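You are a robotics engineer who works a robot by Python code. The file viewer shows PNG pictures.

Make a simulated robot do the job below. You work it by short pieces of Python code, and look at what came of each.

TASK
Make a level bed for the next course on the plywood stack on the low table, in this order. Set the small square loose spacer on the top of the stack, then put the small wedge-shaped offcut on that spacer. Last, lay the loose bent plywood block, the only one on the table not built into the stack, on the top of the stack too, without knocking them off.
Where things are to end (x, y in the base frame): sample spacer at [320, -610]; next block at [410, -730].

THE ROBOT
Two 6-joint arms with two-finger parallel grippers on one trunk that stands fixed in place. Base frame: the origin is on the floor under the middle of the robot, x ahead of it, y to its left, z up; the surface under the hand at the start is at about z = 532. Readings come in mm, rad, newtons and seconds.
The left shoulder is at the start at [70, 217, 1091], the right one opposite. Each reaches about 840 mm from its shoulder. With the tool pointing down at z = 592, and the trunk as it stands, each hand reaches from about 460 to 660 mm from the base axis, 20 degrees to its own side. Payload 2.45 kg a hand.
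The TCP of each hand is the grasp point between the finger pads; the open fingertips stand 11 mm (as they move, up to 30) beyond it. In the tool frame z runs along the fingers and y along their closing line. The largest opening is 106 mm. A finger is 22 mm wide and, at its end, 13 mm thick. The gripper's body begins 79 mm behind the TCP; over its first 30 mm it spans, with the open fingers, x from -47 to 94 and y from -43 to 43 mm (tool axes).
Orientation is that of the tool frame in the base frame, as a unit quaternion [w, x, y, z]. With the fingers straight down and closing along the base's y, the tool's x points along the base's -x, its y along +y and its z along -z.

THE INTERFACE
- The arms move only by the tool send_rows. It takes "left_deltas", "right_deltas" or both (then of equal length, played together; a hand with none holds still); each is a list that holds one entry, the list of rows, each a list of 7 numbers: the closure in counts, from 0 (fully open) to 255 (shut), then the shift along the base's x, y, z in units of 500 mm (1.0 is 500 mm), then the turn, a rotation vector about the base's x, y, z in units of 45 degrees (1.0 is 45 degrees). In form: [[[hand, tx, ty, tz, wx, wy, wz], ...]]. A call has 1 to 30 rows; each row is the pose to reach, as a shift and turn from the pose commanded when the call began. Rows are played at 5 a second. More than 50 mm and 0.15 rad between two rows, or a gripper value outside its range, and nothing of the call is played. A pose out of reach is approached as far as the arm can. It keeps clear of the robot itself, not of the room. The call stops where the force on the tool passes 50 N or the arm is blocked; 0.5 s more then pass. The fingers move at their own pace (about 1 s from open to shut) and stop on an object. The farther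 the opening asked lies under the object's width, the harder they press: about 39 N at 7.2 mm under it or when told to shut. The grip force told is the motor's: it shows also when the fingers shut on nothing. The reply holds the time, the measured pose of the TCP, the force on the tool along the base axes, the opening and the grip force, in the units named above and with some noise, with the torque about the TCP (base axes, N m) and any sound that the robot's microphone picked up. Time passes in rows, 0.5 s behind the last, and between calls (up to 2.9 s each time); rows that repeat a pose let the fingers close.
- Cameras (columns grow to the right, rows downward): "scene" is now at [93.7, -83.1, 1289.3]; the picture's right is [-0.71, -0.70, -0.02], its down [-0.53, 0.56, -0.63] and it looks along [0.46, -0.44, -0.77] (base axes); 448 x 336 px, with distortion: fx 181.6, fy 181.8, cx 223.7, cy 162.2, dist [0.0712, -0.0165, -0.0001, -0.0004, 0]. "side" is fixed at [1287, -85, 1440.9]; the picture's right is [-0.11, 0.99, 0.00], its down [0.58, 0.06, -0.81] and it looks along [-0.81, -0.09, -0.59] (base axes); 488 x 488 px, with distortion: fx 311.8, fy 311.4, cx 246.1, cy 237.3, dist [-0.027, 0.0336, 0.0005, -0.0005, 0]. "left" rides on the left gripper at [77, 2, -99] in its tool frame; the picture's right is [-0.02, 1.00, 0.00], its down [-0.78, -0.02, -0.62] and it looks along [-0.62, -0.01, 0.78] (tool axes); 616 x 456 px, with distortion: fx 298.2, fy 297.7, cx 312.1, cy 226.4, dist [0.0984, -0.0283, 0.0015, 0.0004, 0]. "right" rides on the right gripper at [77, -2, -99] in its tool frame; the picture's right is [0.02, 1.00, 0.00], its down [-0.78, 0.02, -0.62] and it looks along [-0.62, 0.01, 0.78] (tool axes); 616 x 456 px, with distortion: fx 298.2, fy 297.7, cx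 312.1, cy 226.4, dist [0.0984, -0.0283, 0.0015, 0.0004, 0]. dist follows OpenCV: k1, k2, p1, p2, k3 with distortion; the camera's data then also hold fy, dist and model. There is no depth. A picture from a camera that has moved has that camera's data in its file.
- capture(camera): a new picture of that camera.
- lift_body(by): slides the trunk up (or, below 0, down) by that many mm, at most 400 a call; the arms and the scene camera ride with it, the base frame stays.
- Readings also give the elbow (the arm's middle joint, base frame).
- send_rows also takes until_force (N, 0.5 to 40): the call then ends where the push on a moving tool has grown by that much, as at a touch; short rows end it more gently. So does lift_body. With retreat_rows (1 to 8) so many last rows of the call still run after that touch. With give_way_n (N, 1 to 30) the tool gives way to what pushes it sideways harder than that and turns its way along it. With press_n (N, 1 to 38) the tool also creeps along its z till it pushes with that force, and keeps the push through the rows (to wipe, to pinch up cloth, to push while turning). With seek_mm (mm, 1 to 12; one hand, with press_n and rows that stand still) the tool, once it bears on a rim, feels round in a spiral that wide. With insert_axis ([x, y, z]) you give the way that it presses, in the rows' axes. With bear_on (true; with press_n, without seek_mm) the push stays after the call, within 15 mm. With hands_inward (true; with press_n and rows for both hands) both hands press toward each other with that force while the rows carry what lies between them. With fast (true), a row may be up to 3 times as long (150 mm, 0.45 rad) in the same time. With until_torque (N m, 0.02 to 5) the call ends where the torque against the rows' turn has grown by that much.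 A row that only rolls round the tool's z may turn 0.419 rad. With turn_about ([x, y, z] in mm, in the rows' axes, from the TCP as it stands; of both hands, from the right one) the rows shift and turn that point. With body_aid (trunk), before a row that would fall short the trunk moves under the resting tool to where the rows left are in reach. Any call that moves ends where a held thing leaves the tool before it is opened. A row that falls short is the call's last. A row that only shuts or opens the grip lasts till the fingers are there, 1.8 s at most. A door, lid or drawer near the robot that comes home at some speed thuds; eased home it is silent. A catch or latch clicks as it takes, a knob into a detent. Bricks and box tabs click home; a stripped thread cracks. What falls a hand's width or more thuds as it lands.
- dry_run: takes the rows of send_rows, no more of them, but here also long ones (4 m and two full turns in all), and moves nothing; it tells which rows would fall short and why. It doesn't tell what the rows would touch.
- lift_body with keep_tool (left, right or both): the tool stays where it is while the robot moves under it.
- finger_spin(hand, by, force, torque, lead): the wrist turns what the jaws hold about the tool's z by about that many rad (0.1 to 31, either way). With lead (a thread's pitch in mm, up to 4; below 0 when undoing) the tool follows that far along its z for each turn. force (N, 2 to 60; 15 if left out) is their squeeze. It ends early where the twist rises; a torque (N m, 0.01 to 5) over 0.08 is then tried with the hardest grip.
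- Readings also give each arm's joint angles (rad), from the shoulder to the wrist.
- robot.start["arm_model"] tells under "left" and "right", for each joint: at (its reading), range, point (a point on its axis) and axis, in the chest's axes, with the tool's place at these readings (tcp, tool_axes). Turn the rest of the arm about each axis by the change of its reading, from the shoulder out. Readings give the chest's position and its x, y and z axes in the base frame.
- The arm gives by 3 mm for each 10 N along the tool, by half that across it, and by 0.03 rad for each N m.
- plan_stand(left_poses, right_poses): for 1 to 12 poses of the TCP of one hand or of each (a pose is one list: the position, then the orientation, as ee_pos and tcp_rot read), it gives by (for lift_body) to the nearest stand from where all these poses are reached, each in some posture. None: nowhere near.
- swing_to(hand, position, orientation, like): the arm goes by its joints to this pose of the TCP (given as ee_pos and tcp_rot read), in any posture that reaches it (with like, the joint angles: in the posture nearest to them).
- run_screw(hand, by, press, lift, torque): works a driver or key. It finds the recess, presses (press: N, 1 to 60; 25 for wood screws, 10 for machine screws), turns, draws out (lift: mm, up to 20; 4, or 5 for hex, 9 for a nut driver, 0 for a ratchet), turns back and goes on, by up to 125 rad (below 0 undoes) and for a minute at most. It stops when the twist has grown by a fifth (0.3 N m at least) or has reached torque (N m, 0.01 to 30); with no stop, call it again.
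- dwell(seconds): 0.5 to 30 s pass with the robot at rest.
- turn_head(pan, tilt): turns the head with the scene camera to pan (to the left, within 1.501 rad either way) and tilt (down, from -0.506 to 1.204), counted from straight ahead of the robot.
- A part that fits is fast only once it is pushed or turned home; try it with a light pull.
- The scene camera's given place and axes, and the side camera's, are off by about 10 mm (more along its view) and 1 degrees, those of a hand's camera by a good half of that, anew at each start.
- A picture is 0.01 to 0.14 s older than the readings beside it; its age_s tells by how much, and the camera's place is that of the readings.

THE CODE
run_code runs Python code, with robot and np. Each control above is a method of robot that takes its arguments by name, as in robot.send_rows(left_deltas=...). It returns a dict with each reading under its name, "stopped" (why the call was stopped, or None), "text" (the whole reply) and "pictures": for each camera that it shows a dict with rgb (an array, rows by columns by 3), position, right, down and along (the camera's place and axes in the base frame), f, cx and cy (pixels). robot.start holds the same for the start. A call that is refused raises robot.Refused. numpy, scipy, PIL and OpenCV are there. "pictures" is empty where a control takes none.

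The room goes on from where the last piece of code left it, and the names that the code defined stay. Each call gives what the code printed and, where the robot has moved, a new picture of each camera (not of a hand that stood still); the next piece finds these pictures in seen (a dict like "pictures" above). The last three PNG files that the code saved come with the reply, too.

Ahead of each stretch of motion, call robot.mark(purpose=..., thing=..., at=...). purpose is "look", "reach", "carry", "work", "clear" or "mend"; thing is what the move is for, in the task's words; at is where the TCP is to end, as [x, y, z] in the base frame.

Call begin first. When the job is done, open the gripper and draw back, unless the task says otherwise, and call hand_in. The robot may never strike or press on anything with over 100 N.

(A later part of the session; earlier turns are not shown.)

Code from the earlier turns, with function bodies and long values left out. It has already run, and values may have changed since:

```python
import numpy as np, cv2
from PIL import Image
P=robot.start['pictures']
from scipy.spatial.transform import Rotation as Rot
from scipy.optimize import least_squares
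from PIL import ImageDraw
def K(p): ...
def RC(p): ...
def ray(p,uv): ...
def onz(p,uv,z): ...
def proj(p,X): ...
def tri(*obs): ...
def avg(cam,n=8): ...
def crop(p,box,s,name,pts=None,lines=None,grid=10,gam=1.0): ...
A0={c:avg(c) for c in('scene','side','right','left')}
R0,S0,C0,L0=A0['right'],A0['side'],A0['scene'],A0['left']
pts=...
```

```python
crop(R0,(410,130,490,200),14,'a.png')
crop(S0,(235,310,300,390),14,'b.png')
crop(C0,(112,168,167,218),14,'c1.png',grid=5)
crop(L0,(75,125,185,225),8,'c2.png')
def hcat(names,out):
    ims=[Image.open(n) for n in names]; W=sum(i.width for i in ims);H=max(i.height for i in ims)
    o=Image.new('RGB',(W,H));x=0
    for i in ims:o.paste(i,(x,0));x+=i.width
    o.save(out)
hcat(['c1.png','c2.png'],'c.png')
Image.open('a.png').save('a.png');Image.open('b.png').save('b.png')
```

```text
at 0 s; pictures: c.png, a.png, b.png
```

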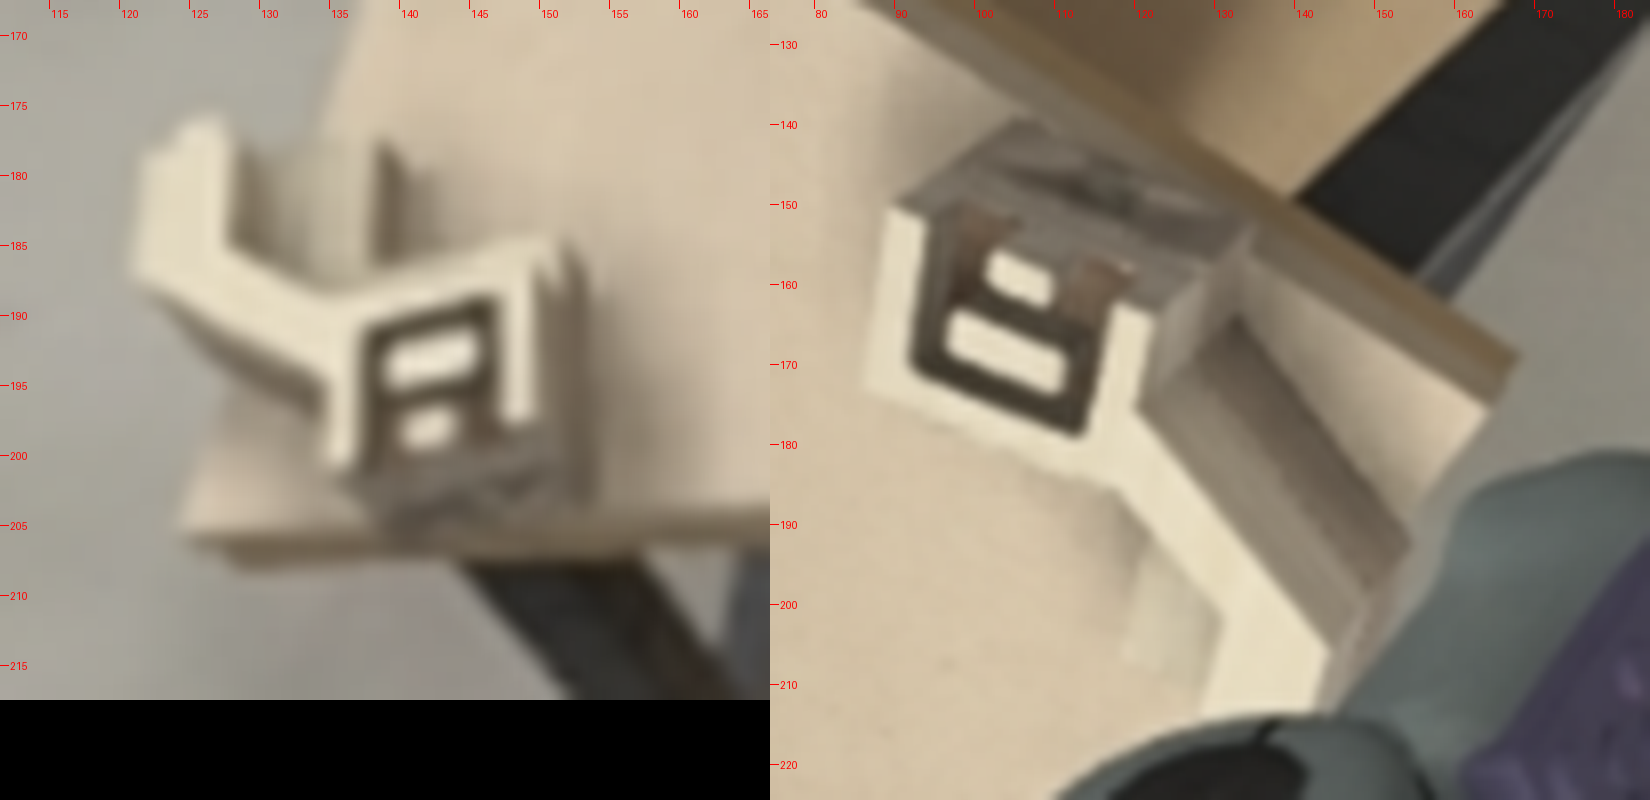

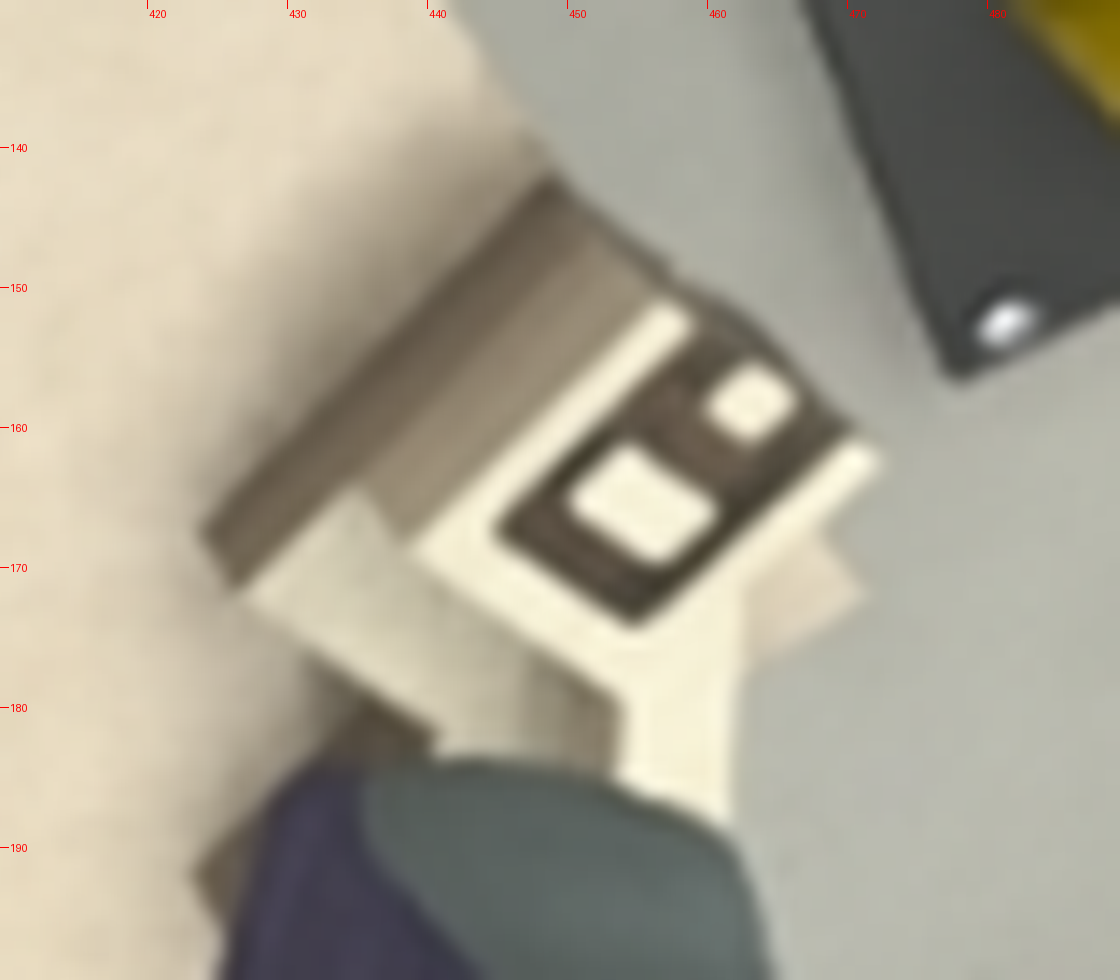

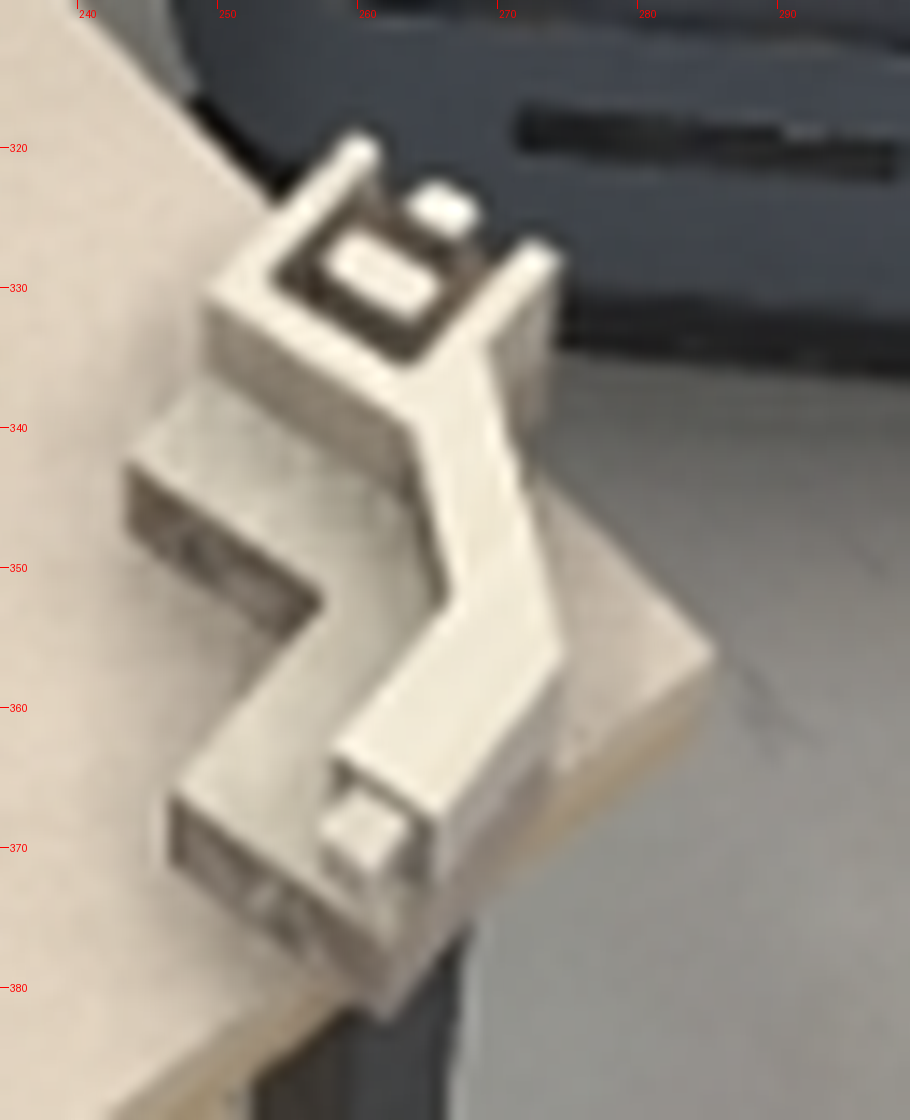

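```python
crop(R0,(455,85,535,165),7,'c1.png');crop(L0,(265,75,350,150),7,'c2.png');crop(S0,(315,415,405,488),7,'c3.png')
hcat(['c1.png','c2.png','c3.png'],'x.png')
crop(C0,(70,250,135,310),8,'c1.png');crop(C0,(150,90,185,125),12,'c2.png',grid=5);crop(R0,(260,255,310,305),10,'c3.png')
hcat(['c1.png','c2.png','c3.png'],'y.png')
crop(S0,(105,40,185,120),10,'c1.png');crop(S0,(395,110,480,190),10,'c2.png')
hcat(['c1.png','c2.png'],'z.png')
for n in 'xyz': Image.open(n+'.png').save(n+'.png')
```

```text
at 0 s; pictures: x.png, y.png, z.png
```

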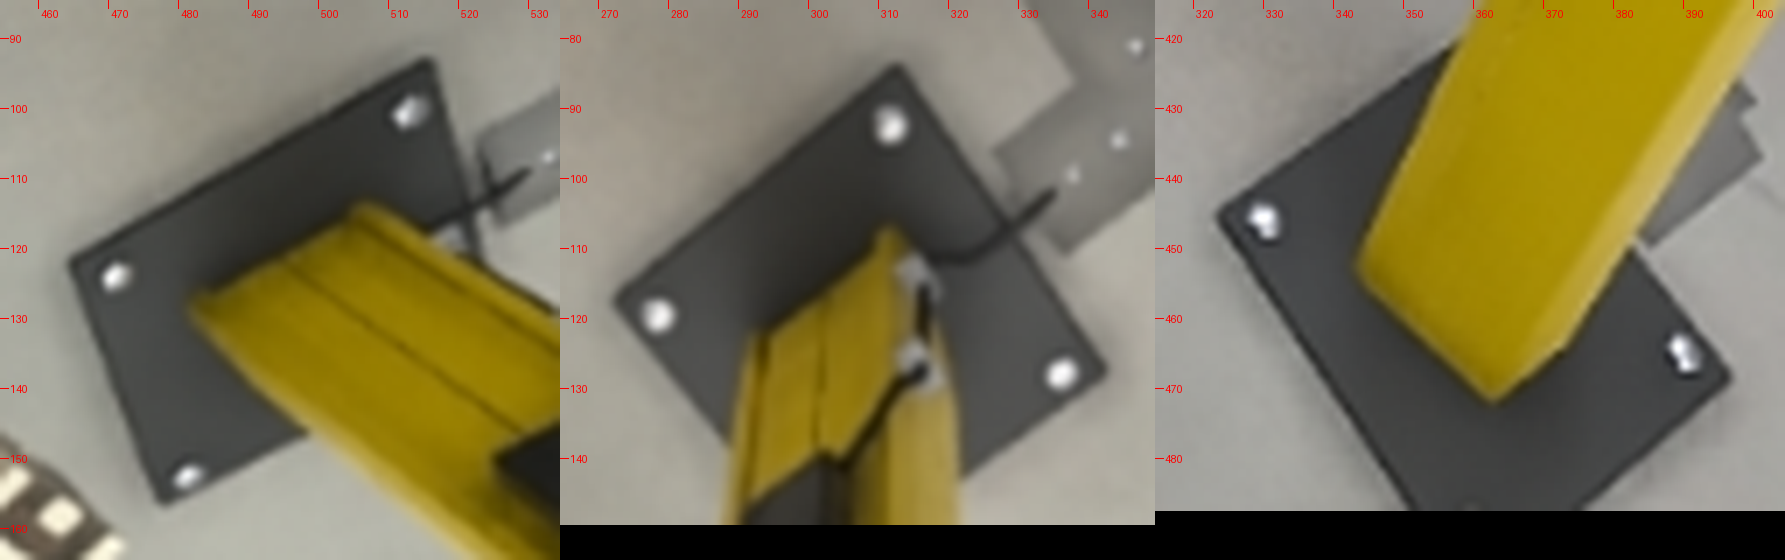

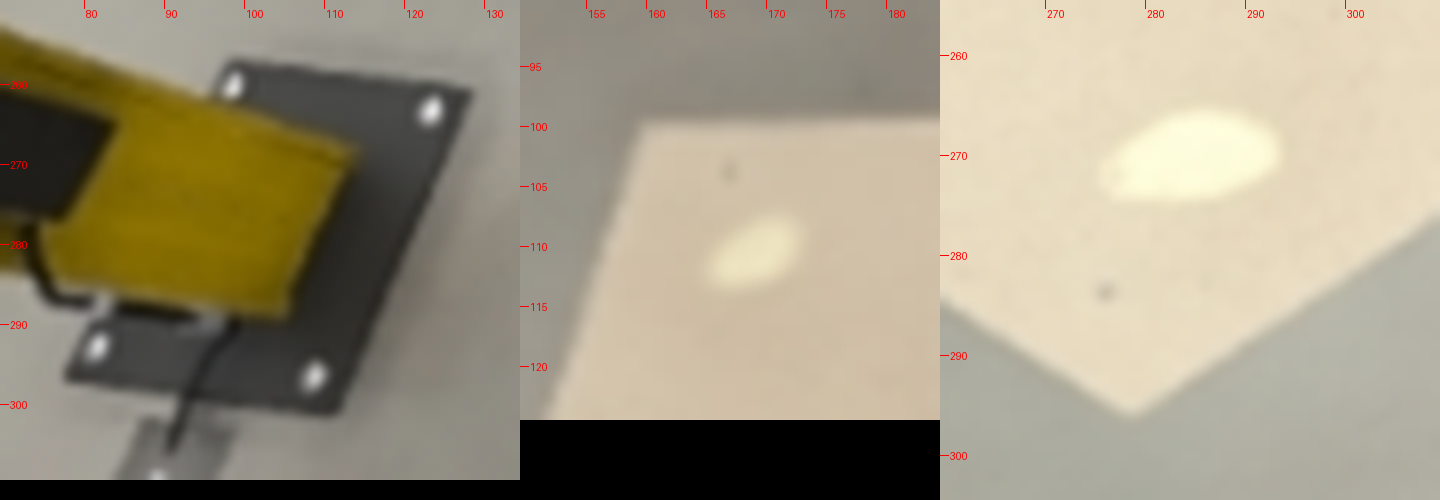

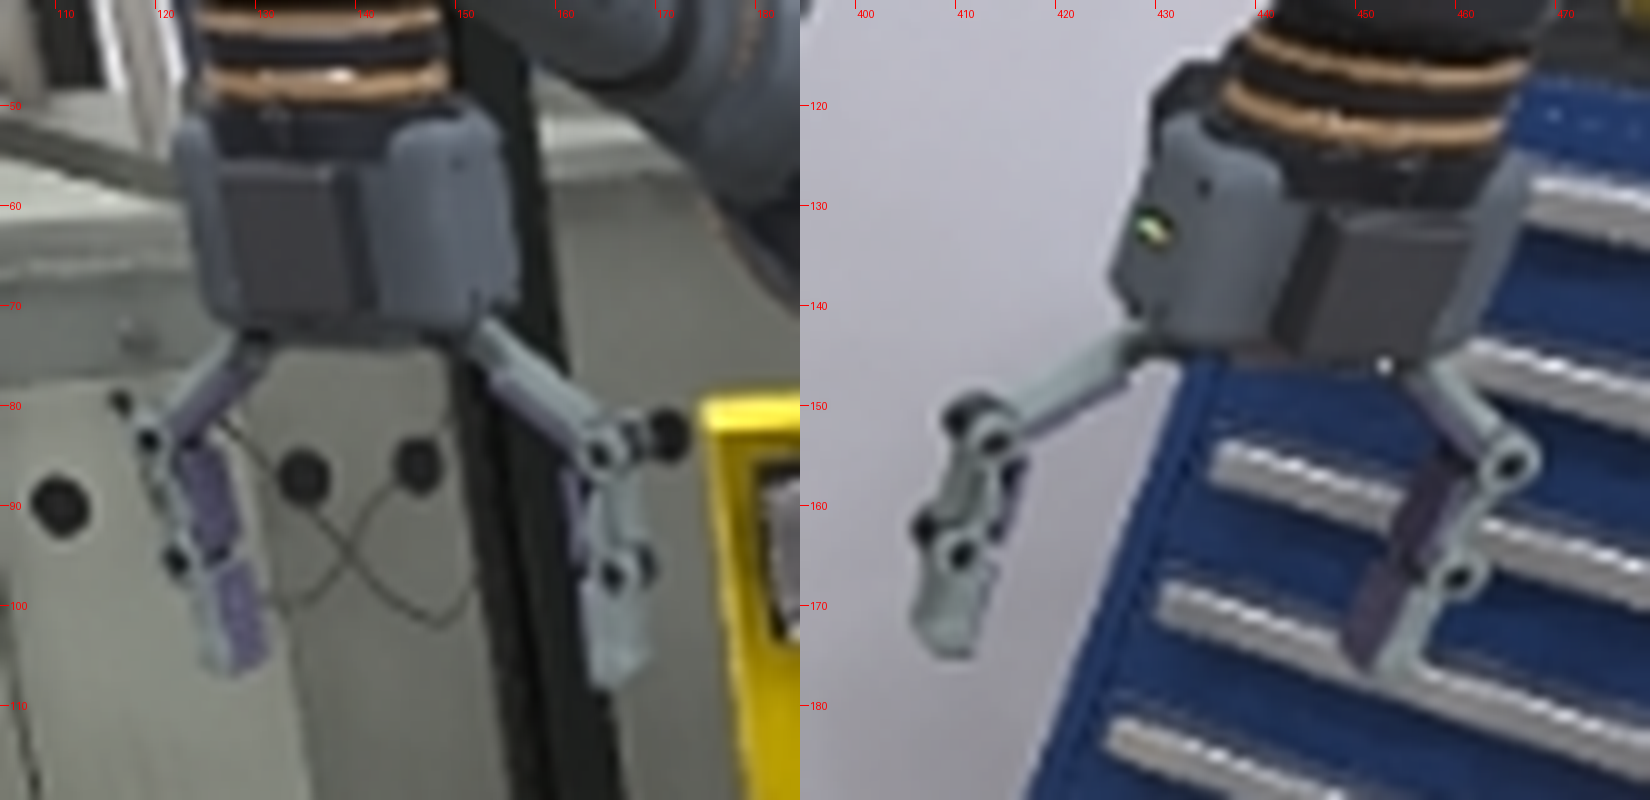

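```python
def blob(p,uv,r=25,th=14):
    u,v=map(int,uv); a=cv2.GaussianBlur(p['rgb'],(0,0),.6).astype(float)
    seed=a[v,u]; m=(np.abs(a-seed).max(2)<th).astype(np.uint8)
    mm=np.zeros_like(m); mm[v-r:v+r,u-r:u+r]=m[v-r:v+r,u-r:u+r]
    mm=cv2.morphologyEx(mm,cv2.MORPH_OPEN,np.ones((3,3)))
    n,l=cv2.connectedComponents(mm); ys,xs=np.nonzero(l==l[v,u]); return np.array([xs.mean(),ys.mean()]),len(xs)
for p,ss in((R0,[(63,292),(553,297),(127,219),(493,225)]),(L0,[(64,299),(587,294),(130,224),(513,217)])):
    print([blob(p,s) for s in ss])
crop(R0,(20,170,230,340),4,'c1.png',pts=[blob(R0,s)[0] for s in[(63,292),(127,219)]]);crop(R0,(400,170,600,340),4,'c2.png',pts=[blob(R0,s)[0] for s in[(553,297),(493,225)]])
hcat(['c1.png','c2.png'],'x.png')
```

```text
[(array([ 63.08, 291.13]), 515), (array([552.79, 297.46]), 455), (array([126.29, 218.82]), 197), (array([491.67, 225.11]), 193)]
[(array([ 63.63, 299.93]), 526), (array([587.51, 294.06]), 603), (array([128.99, 223.75]), 210), (array([513.99, 216.95]), 224)]
at 0 s; pictures: c1.png, c2.png, x.png
```

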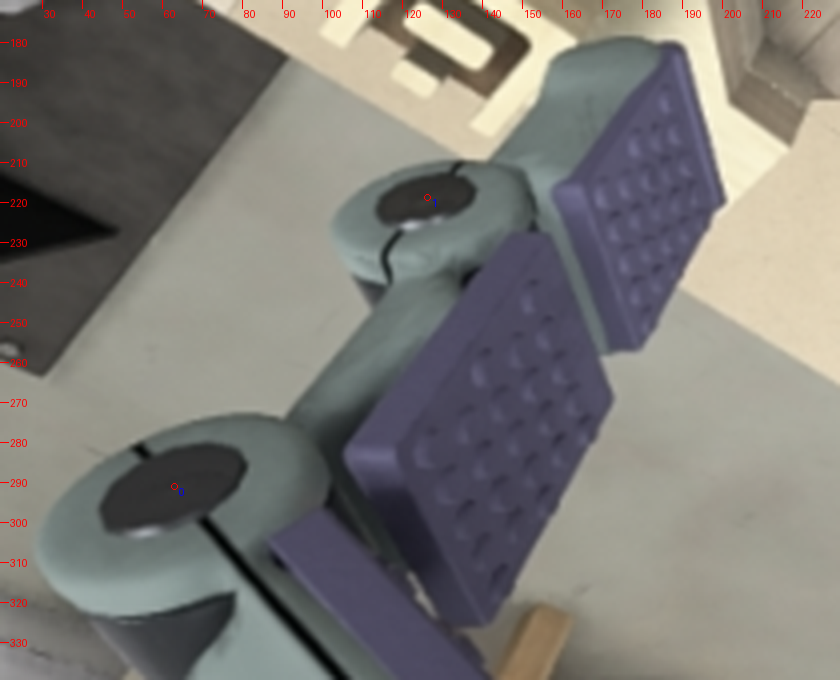

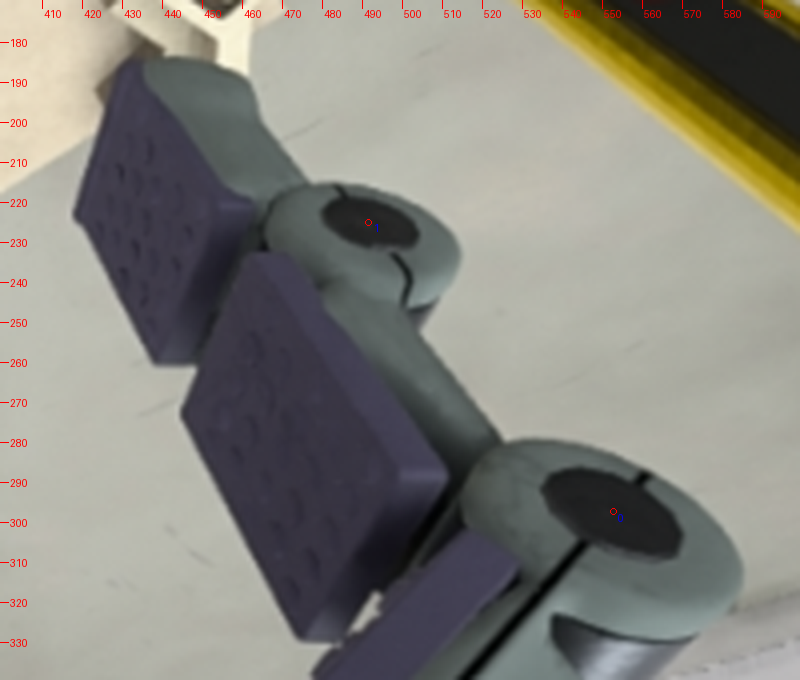

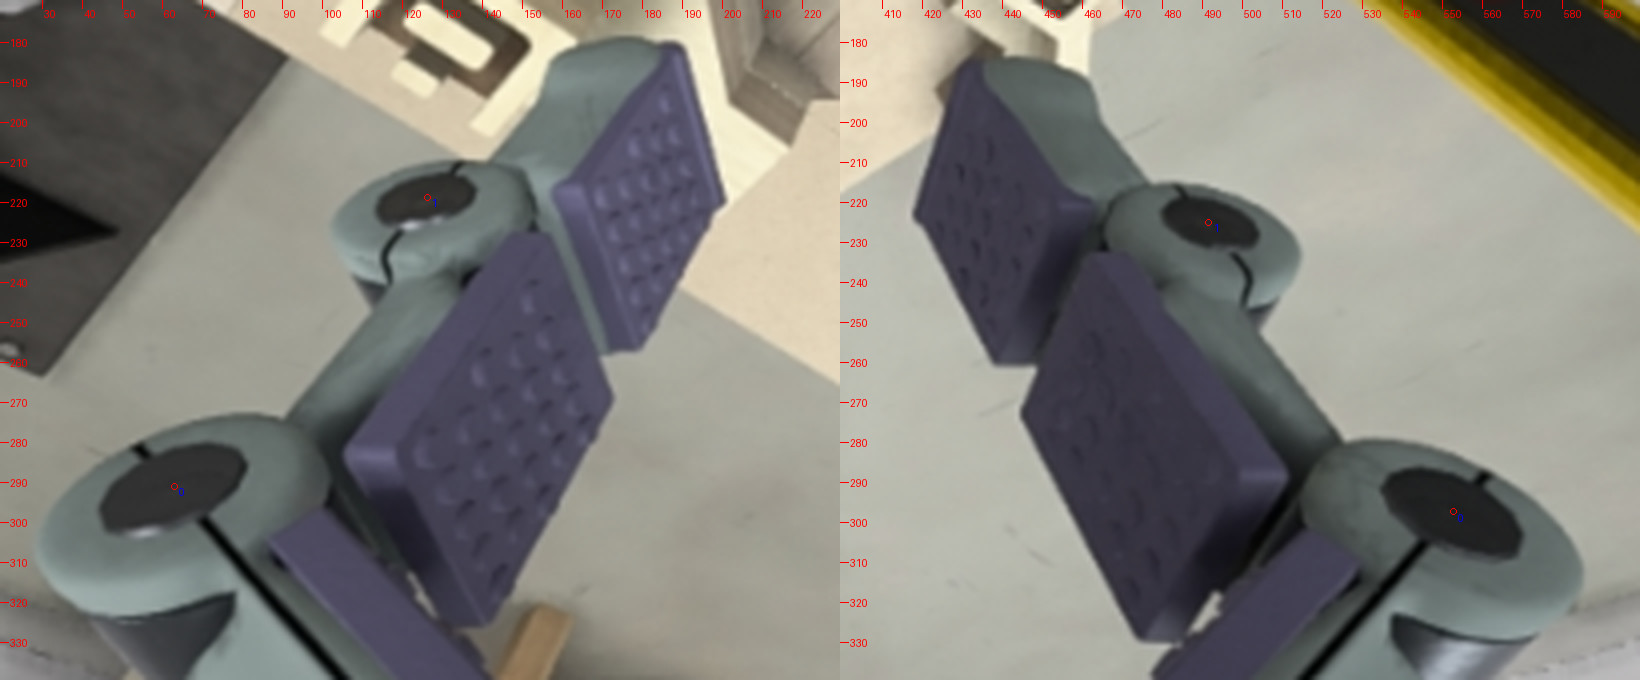

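```python
def q2R(q): return Rot.from_quat([q[1],q[2],q[3],q[0]]).as_matrix()
def R2q(R):
    q=Rot.from_matrix(R).as_quat(); return [q[3],q[0],q[1],q[2]]
PIC={'R0':(R0,'right'),'S0':(S0,'side'),'C0':(C0,'scene'),'L0':(L0,'left')}
OBS={}
def ob(name,**kw): OBS.setdefault(name,{}).update(kw)
for k,(a,b,c) in pts.items(): ob(k,R0=a,S0=b,C0=c)
ob('N_sock',R0=(438.8,168.6),S0=(249,330.6),C0=(149.9,184.4),L0=(86,173))
ob('N_pr1',R0=(457,150.8),S0=(260,318.8),C0=(149.7,197.5),L0=(89.5,150.3))
ob('N_pr2',R0=(472.5,162.4),S0=(274.6,327.9),C0=(134.8,201.1),L0=(122.5,164.3))
ob('N_t1',R0=(455.4,165.4),S0=(261.7,329),C0=(142.3,193.1),L0=(104,168.5))
ob('N_t2',R0=(463.1,158.1),S0=(266.1,324.4),C0=(142.1,198.1),L0=(105.8,159.3))
ob('N_bi2',R0=(454.1,179.7),S0=(264,339.9),C0=(135.1,188.7),L0=(117.6,185.8))
ob('N_bi',S0=(266.8,352.4),C0=(127.6,184.9),L0=(131.3,201.4))
ob('N_bo',S0=(274.9,356.3),C0=(120.8,186.9),L0=(144.4,205.8))
ob('N_bo2',S0=(269.3,334.3),C0=(135,194.6),L0=(120.3,175.1))
ob('T_c1',R0=(471.5,172),S0=(285.6,356.1),C0=(124.4,205.7),L0=(164.5,175.5))
ob('T_c2',R0=(278.7,296.3),C0=(159.7,99.7))
ob('T_dot',R0=(276,283.7),C0=(167,103.8))
ob('T_dot2',R0=(323.4,194.9),S0=(174.5,358))
ob('SP_n',R0=(306,164.4),S0=(145,326.8),C0=(207.2,146.5))
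ob('SP_l',R0=(289.9,176.1),S0=(127.8,334.8),C0=(208,138.8))
ob('SP_r',R0=(318.6,179.1),S0=(150.8,339),C0=(196.2,146.1))
ob('SP_f',R0=(302.9,189.9),S0=(132.8,347.6),C0=(198.4,138.6))
ob('W_tip',R0=(317.4,133.6),S0=(162.5,308.3),C0=(214.3,157.2))
ob('W_ob',R0=(330.9,132.4),S0=(171.5,308.4),C0=(210,161.7))
ob('W_r',R0=(339.5,144.9),S0=(175,316),C0=(202.3,161.3))
ob('W_f',R0=(330.9,151.1),S0=(168,319.3),C0=(203.6,157))
ob('F_1',R0=(471,124),L0=(278.6,119.5),S0=(330,445.7),C0=(123.4,263.3))
ob('F_2',R0=(512.8,100.5),L0=(311.7,92.4),C0=(108.8,296.5))
ob('F_3',R0=(481.3,152.5),C0=(98.6,260.3))
ob('F_4',L0=(336.2,128),S0=(389.8,464.7),C0=(81.7,292.8))
del OBS['T_dot2']
st=robot.start
TL=(np.array(st['left_ee_pos']),q2R(st['left_tcp_rot'])); TR=(np.array(st['right_ee_pos']),q2R(st['right_tcp_rot']))
# tool-fixed observations: pic, tool pose, group, sx, sy, uv
TOB=[('S0',TR,0,-1,-1,(119.4,83.4)),('S0',TR,0,-1,1,(164.4,84.9)),('S0',TR,1,-1,-1,(122.1,95.6)),('S0',TR,1,-1,1,(165.8,97)),
('S0',TL,0,-1,-1,(413.9,153.5)),('S0',TL,0,-1,1,(465.6,156.1)),('S0',TL,1,-1,-1,(410.6,165)),('S0',TL,1,-1,1,(460.3,167.2)),
('R0',TR,0,1,-1,(63,291.5)),('R0',TR,0,1,1,(552.8,297.7)),('R0',TR,1,1,-1,(126.2,219.2)),('R0',TR,1,1,1,(491.9,225.2)),
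('L0',TL,0,1,-1,(63.6,300)),('L0',TL,0,1,1,(587.5,294.2)),('L0',TL,1,1,-1,(129,224)),('L0',TL,1,1,1,(514,217)),
('R0',TR,2,1,-1,(190,181)),('R0',TR,2,-1,-1,(201,220)),('R0',TR,2,1,1,(430,185)),('R0',TR,2,-1,1,(417.5,223.5))]
CAMS=['right','side','scene','left']
CORR={c:np.zeros(6) for c in CAMS}
def fix(p,cam,c=None):
    c=CORR[cam] if c is None else c
    U,_,Vt=np.linalg.svd(RC(p)); R=U@Vt
    q=dict(p); q['position']=np.array(p['position'])+R.T@c[:3]
    R2=Rot.from_rotvec(np.radians(c[3:])).as_matrix().T@R
    q['right'],q['down'],q['along']=R2; return q
PLANE={'A':'top','B':'top','N':'N','T':'T','SP':'SP','W':'W','F':'F'}
ZPRI={'T':(532,2),'F':(15,10)}
def BA(verbose=True):
    global X3,ZP,TG,PICF
    names=[n for n in OBS if len(OBS[n])>=2]
    pls=sorted({PLANE[n.split('_')[0]] for n in names if n.split('_')[0] in PLANE})
    pn=list(PIC)
    X0=np.array([tri(*[(fix(*PIC[k]),uv) for k,uv in OBS[n].items()])[0] for n in names])
    z0=[np.mean([X0[i,2] for i,n in enumerate(names) if PLANE.get(n.split('_')[0])==p]) for p in pls]
    x0=np.r_[np.concatenate([CORR[c] for c in CAMS]),[14,67,-50,12,64,-18,9,53,11],z0,np.zeros(6*len(pn)),X0.ravel()]
    o1=33+len(pls); o2=o1+6*len(pn)
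    idx={k:[i for i,n in enumerate(names) if k in OBS[n]] for k in pn}
    uvs={k:np.array([OBS[names[i]][k] for i in idx[k]]) for k in pn}
    def pics(x):
        c={k:x[6*i:6*i+6] for i,k in enumerate(CAMS)}
        return {k:fix(PIC[k][0],PIC[k][1],c[PIC[k][1]]+x[o1+6*j:o1+6*j+6]) for j,k in enumerate(pn)}
    def res(x):
        P=pics(x); X=x[o2:].reshape(-1,3); g=x[24:33].reshape(3,3); z=dict(zip(pls,x[33:o1])); r=[]
        for k in pn:
            if idx[k]: r.append(((proj(P[k],X[idx[k]])-uvs[k])/.45).ravel())
        for k,(t,R),gi,sx,sy,uv in TOB:
            r.append((proj(P[k],t+R@(g[gi]*[sx,sy,1]))[0]-uv)/(.6 if k[0] in'SC' else 1.5))
        r.append((g[2]-[9.5,53.5,10.5])/[1.5,.7,1.5])
        for i,k in enumerate(CAMS):
            s=[4,4,6,.5,.5,.5] if k in('left','right') else [8,8,12,.8,.8,.8]
            r.append(x[6*i:6*i+6]/s)
        for j,k in enumerate(pn):
            r.append(x[o1+6*j:o1+6*j+6]/([.01]*3+[.002]*3 if PIC[k][1]=='side' else [.4]*3+[.08]*3))
        r.append([(X[i,2]-z[PLANE[n.split('_')[0]]])/.5 for i,n in enumerate(names) if n.split('_')[0] in PLANE])
        r.append([(z[k]-m)/s for k,(m,s) in ZPRI.items() if k in z])
        return np.concatenate(r)
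    s=least_squares(res,x0,loss='soft_l1',f_scale=2,x_scale='jac',max_nfev=40)
    x=s.x
    for i,k in enumerate(CAMS): CORR[k]=x[6*i:6*i+6]
    X3=dict(zip(names,x[o2:].reshape(-1,3))); ZP=dict(zip(pls,x[33:o1])); TG=x[24:33].reshape(3,3); PICF=pics(x)
    print('cost',s.cost,len(s.fun),CORR,ZP,TG)
    for n in names:
        e={k:np.round(proj(PICF[k],X3[n])[0]-uv,1).tolist() for k,uv in OBS[n].items()}
        if verbose is True or (verbose and n.startswith(verbose)) or np.abs(list(e.values())).max()>1.2: print(n,X3[n],e)
BA()
```

```text
cost 25.944968304357285 362 {'right': array([-2.47,  0.94, -6.75, -0.21,  0.05,  0.17]), 'side': array([-4.68,  1.42, 11.9 ,  0.06, -0.02, -0.78]), 'scene': array([ 4.55,  7.8 , -7.67, -0.75,  0.4 ,  1.06]), 'left': array([-1.83,  3.71, -3.51, -0.05, -0.26, -0.06])} {'F': np.float64(15.764316323044811), 'N': np.float64(589.95455084203), 'SP': np.float64(559.7502602109998), 'T': np.float64(530.2664388499622), 'W': np.float64(559.7512821733811), 'top': np.float64(949.4346793442485)} [[ 11.69  66.55 -51.43]
 [ 11.68  65.73 -19.28]
 [ 10.78  53.11  10.24]]
A_sock [ 284.19 -590.96  949.33] {'R0': [-0.1, 0.0], 'S0': [0.4, -0.1], 'C0': [0.1, -0.2]}
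A_pr1 [ 325.61 -549.25  949.41] {'R0': [0.1, 0.1], 'S0': [0.2, 0.2], 'C0': [0.5, -0.2]}
A_pr2 [ 367.11 -590.77  949.4 ] {'R0': [0.1, -0.1], 'S0': [-0.6, -0.2], 'C0': [-0.1, 0.0]}
A_endo [ 313.77 -728.53  949.52] {'R0': [-0.1, -0.1], 'S0': [0.0, 0.1], 'C0': [-0.4, 0.1]}
A_endi [ 295.55 -709.86  949.4 ] {'R0': [-0.1, 0.1], 'S0': [0.4, 0.0], 'C0': [0.2, 0.1]}
A_bo [ 348.6  -694.91  949.57] {'R0': [0.0, -0.0], 'S0': [-0.3, 0.1], 'C0': [-0.0, 0.3]}
A_t1 [ 325.   -590.96  949.44] {'R0': [-0.1, 0.1], 'S0': [0.2, -0.1], 'C0': [0.1, 0.2]}
A_t2 [ 342.48 -573.65  949.43] {'R0': [0.1, -0.1], 'S0': [-0.4, -0.1], 'C0': [-0.3, -0.1]}
B_t1 [ 474.65 -740.6   949.54] {'R0': [0.0, -0.0], 'S0': [-0.1, 0.1], 'C0': [0.1, 0.2]}
B_endo [ 337.48 -729.04  949.39] {'R0': [-0.1, -0.1], 'S0': [0.1, -0.0], 'C0': [-0.6, -0.2]}
B_endi [ 356.22 -710.33  949.44] {'R0': [0.1, -0.0], 'S0': [-0.1, 0.3], 'C0': [0.4, -0.3]}
B_bi [ 388.71 -742.1   949.35] {'R0': [0.1, 0.0], 'S0': [-0.1, -0.1], 'C0': [0.5, -0.2]}
B_bi2 [ 432.53 -740.34  949.43] {'R0': [0.1, 0.0], 'S0': [-0.2, -0.1], 'C0': [0.3, 0.2]}
N_sock [ 634.48 -148.85  589.96] {'R0': [-0.5, 0.4], 'S0': [0.0, -0.3], 'C0': [-0.5, 1.1], 'L0': [-0.0, -0.1]}
N_pr1 [ 583.23 -117.27  589.95] {'R0': [0.1, 0.1], 'S0': [-0.1, 0.2], 'C0': [-0.2, -0.3], 'L0': [-0.0, -0.3]}
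N_pr2 [614.52 -66.68 589.9 ] {'R0': [0.2, -0.1], 'S0': [-0.2, 0.1], 'C0': [-0.1, -0.3], 'L0': [-0.0, -0.0]}
N_t1 [ 623.97 -107.76  589.96] {'R0': [0.0, 0.1], 'S0': [0.1, 0.0], 'C0': [0.1, -0.1], 'L0': [0.0, -0.1]}
N_t2 [603.19 -94.89 589.9 ] {'R0': [0.1, 0.1], 'S0': [0.0, -0.0], 'C0': [0.2, -0.2], 'L0': [0.0, -0.1]}
N_bi2 [665.92 -97.67 590.14] {'R0': [-0.1, -0.1], 'S0': [-0.1, 0.2], 'C0': [0.1, 0.1], 'L0': [0.1, -0.1]}
N_bi [708.21 -85.65 589.88] {'S0': [0.0, -0.2], 'C0': [0.2, 0.1], 'L0': [0.0, 0.2]}
N_bo [719.88 -60.68 590.08] {'S0': [-0.1, 0.1], 'C0': [0.3, 0.2], 'L0': [0.1, -0.0]}
N_bo2 [640.41 -82.   589.82] {'S0': [0.0, -0.3], 'C0': [-0.1, 0.1], 'L0': [-0.1, 0.2]}
T_c1 [673.79 -23.4  530.14] {'R0': [0.0, -0.1], 'S0': [0.1, -0.2], 'C0': [-0.1, -0.3], 'L0': [-0.0, 0.1]}
T_c2 [1259.74 -608.37  530.29] {'R0': [-0.1, 0.0], 'C0': [-0.1, 0.3]}
T_dot [1181.36 -615.75  530.27] {'R0': [-0.0, -0.0], 'C0': [-0.1, 0.0]}
SP_n [ 642.25 -504.34  559.75] {'R0': [-0.2, -0.1], 'S0': [0.1, -0.0], 'C0': [-0.3, -0.1]}
SP_l [ 680.67 -549.39  559.71] {'R0': [0.0, 0.1], 'S0': [-0.0, -0.1], 'C0': [0.1, 0.1]}
SP_r [ 687.74 -466.8   559.81] {'R0': [-0.0, -0.1], 'S0': [0.1, 0.2], 'C0': [0.2, -0.0]}
SP_f [ 725.36 -512.47  559.73] {'R0': [-0.2, -0.0], 'S0': [0.1, -0.1], 'C0': [-0.4, -0.0]}
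W_tip [ 554.75 -474.93  559.73] {'R0': [0.2, 0.1], 'S0': [-0.5, -0.2], 'C0': [-0.0, 0.4]}
W_ob [ 550.92 -440.6   559.72] {'R0': [-0.0, 0.1], 'S0': [0.0, -0.1], 'C0': [0.1, 0.1]}
W_r [ 583.72 -416.03  559.77] {'R0': [-0.3, -0.0], 'S0': [0.4, 0.0], 'C0': [-0.0, -0.1]}
W_f [ 601.14 -437.51  559.79] {'R0': [-0.2, -0.2], 'S0': [-0.1, -0.0], 'C0': [-0.6, 0.1]}
F_1 [716.3  200.51  15.76] {'R0': [0.1, -0.2], 'L0': [-0.2, 0.1], 'S0': [0.1, 0.1], 'C0': [0.0, -0.1]}
F_2 [622.42 329.87  15.76] {'R0': [0.1, -0.1], 'L0': [0.0, 0.1], 'C0': [0.1, -0.0]}
F_3 [845.79 294.3   15.76] {'R0': [0.1, -0.0], 'C0': [0.0, -0.1]}
F_4 [751.81 423.67  15.78] {'L0': [0.0, -0.1], 'S0': [0.0, 0.1], 'C0': [0.0, -0.1]}
at 0 s; pictures: none, as the robot has not moved
```

```python
Rf,Sf,Cf,Lf=[PICF[k] for k in('R0','S0','C0','L0')]
for n,a,b in [('C1',(262,88),(142,193)),('C2',(287.5,129),(146,200)),('C3',(264,153),(131.5,204.5)),('C4',(231,123),(124.5,198.5)),
 ('D1',(315.5,146.5),(155,252.5)),('D2',(293,166),(138.5,260)),('D3',(293.5,124),(148,245.5)),('E1',(330,119),(172,279)),('E2',(314,134),(158,285))]:
    print(n,*tri((Rf,a),(Sf,b)))
for uv in[(125,319.5),(140.5,312)]: print(onz(Sf,uv,590))
o=X3['N_pr1'][:2]; u=X3['N_sock'][:2]-o+ (X3['N_bi2'][:2]-X3['N_pr2'][:2]); u/=np.linalg.norm(u); v=np.array([-u[1],u[0]])
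print(np.degrees(np.arctan2(u[1],u[0])))
loc=lambda X:np.array([(X[:2]-o)@u,(X[:2]-o)@v])
for k in X3:
    if k[0]=='N': print(k,loc(X3[k]))
for n,uv,z in[('endi',(258.2,363.2),590),('endo',(265.8,368.1),590),('lc',(243.4,342.2),560),('lcb',(243.6,347),530),('li',(257.8,352.2),560),('lei',(246.6,365.9),560),('leib',(246.8,370.8),530),('leob',(262,382.4),530)]:
    print(n,onz(Sf,uv,z),loc(onz(Sf,uv,z)))
Btop=np.array([onz(Rf,uv,949.5) for uv in[(95,64.7),(120.5,85),(103,113.5),(119.5,149),(163.5,179.5),(142,203.5),(99,177.7),(109.5,163),(76,96.7)]])
Atop=np.array([onz(Rf,uv,949.5) for uv in[(84.7,38),(96,16.7),(142.5,57),(185,57.7),(218,10.3),(264.3,61.5),(231.5,101),(208,79.5),(132.5,78.3)]])
print(Btop,Atop)
crop(S0,(10,165,200,365),7,'a.png');crop(C0,(190,55,335,185),10,'b.png');crop(R0,(180,0,360,200),7,'c.png')
```

```text
C1 [ 359.62 -559.1   919.99] [array([-0.6,  0.3]), array([0.3, 0. ])]
C2 [ 408.   -527.3   921.38] [array([ 0.7, -0.3]), array([-0.3, -0. ])]
C3 [ 443.44 -562.05  921.57] [array([ 0.3, -0.1]), array([-0.1, -0. ])]
C4 [ 404.01 -603.54  919.11] [array([-0.3,  0.1]), array([0.1, 0. ])]
D1 [ 497.51 -486.01  771.84] [array([-0.4,  0.2]), array([ 0.3, -0. ])]
D2 [ 540.3  -528.7   769.63] [array([ 0.3, -0.1]), array([-0.2, -0. ])]
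D3 [ 457.18 -527.63  766.85] [array([-0.2,  0.1]), array([ 0.1, -0. ])]
E1 [ 487.41 -449.72  643.99] [array([ 0.8, -0.3]), array([-0.5,  0.1])]
E2 [ 523.12 -486.86  644.13] [array([-0.3,  0.1]), array([ 0.2, -0. ])]
[ 644.24 -568.52  590.  ]
[ 606.33 -529.46  590.  ]
-31.366751473052215
N_sock [60.2  -0.29]
N_pr1 [0. 0.]
N_pr2 [ 0.38 59.48]
N_t1 [29.83 29.33]
N_t2 [ 5.39 29.51]
N_bi2 [60.4  59.77]
N_bi [90.25 92.06]
N_bo [ 87.22 119.45]
N_bo2 [30.47 59.88]
endi [ 748.58 -108.59  590.  ] [136.67  93.48]
endo [761.54 -85.11 590.  ] [135.51 120.28]
lc [ 660.55 -163.85  560.  ] [90.26  0.48]
lcb [ 657.76 -163.35  530.  ] [87.62 -0.55]
li [ 691.61 -113.87  560.  ] [90.77 59.32]
lei [ 743.14 -143.54  560.  ] [150.21  60.81]
leib [ 741.18 -142.78  530.  ] [148.14  60.43]
leob [772.86 -92.89 530.  ] [149.22 119.53]
[[ 337.54 -728.95  949.5 ]
 [ 356.23 -710.41  949.5 ]
 [ 388.62 -742.13  949.5 ]
 [ 432.46 -740.4   949.5 ]
 [ 475.   -699.06  949.5 ]
 [ 516.23 -740.45  949.5 ]
 [ 475.34 -782.24  949.5 ]
 [ 452.72 -760.23  949.5 ]
 [ 371.31 -763.6   949.5 ]] [[ 313.82 -728.49  949.5 ]
 [ 295.44 -709.7   949.5 ]
 [ 327.51 -677.24  949.5 ]
 [ 325.77 -633.23  949.5 ]
 [ 284.14 -590.86  949.5 ]
 [ 325.53 -549.29  949.5 ]
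 [ 367.18 -590.91  949.5 ]
 [ 345.62 -613.4   949.5 ]
 [ 348.67 -695.    949.5 ]]
at 0 s; pictures: a.png, b.png, c.png
```

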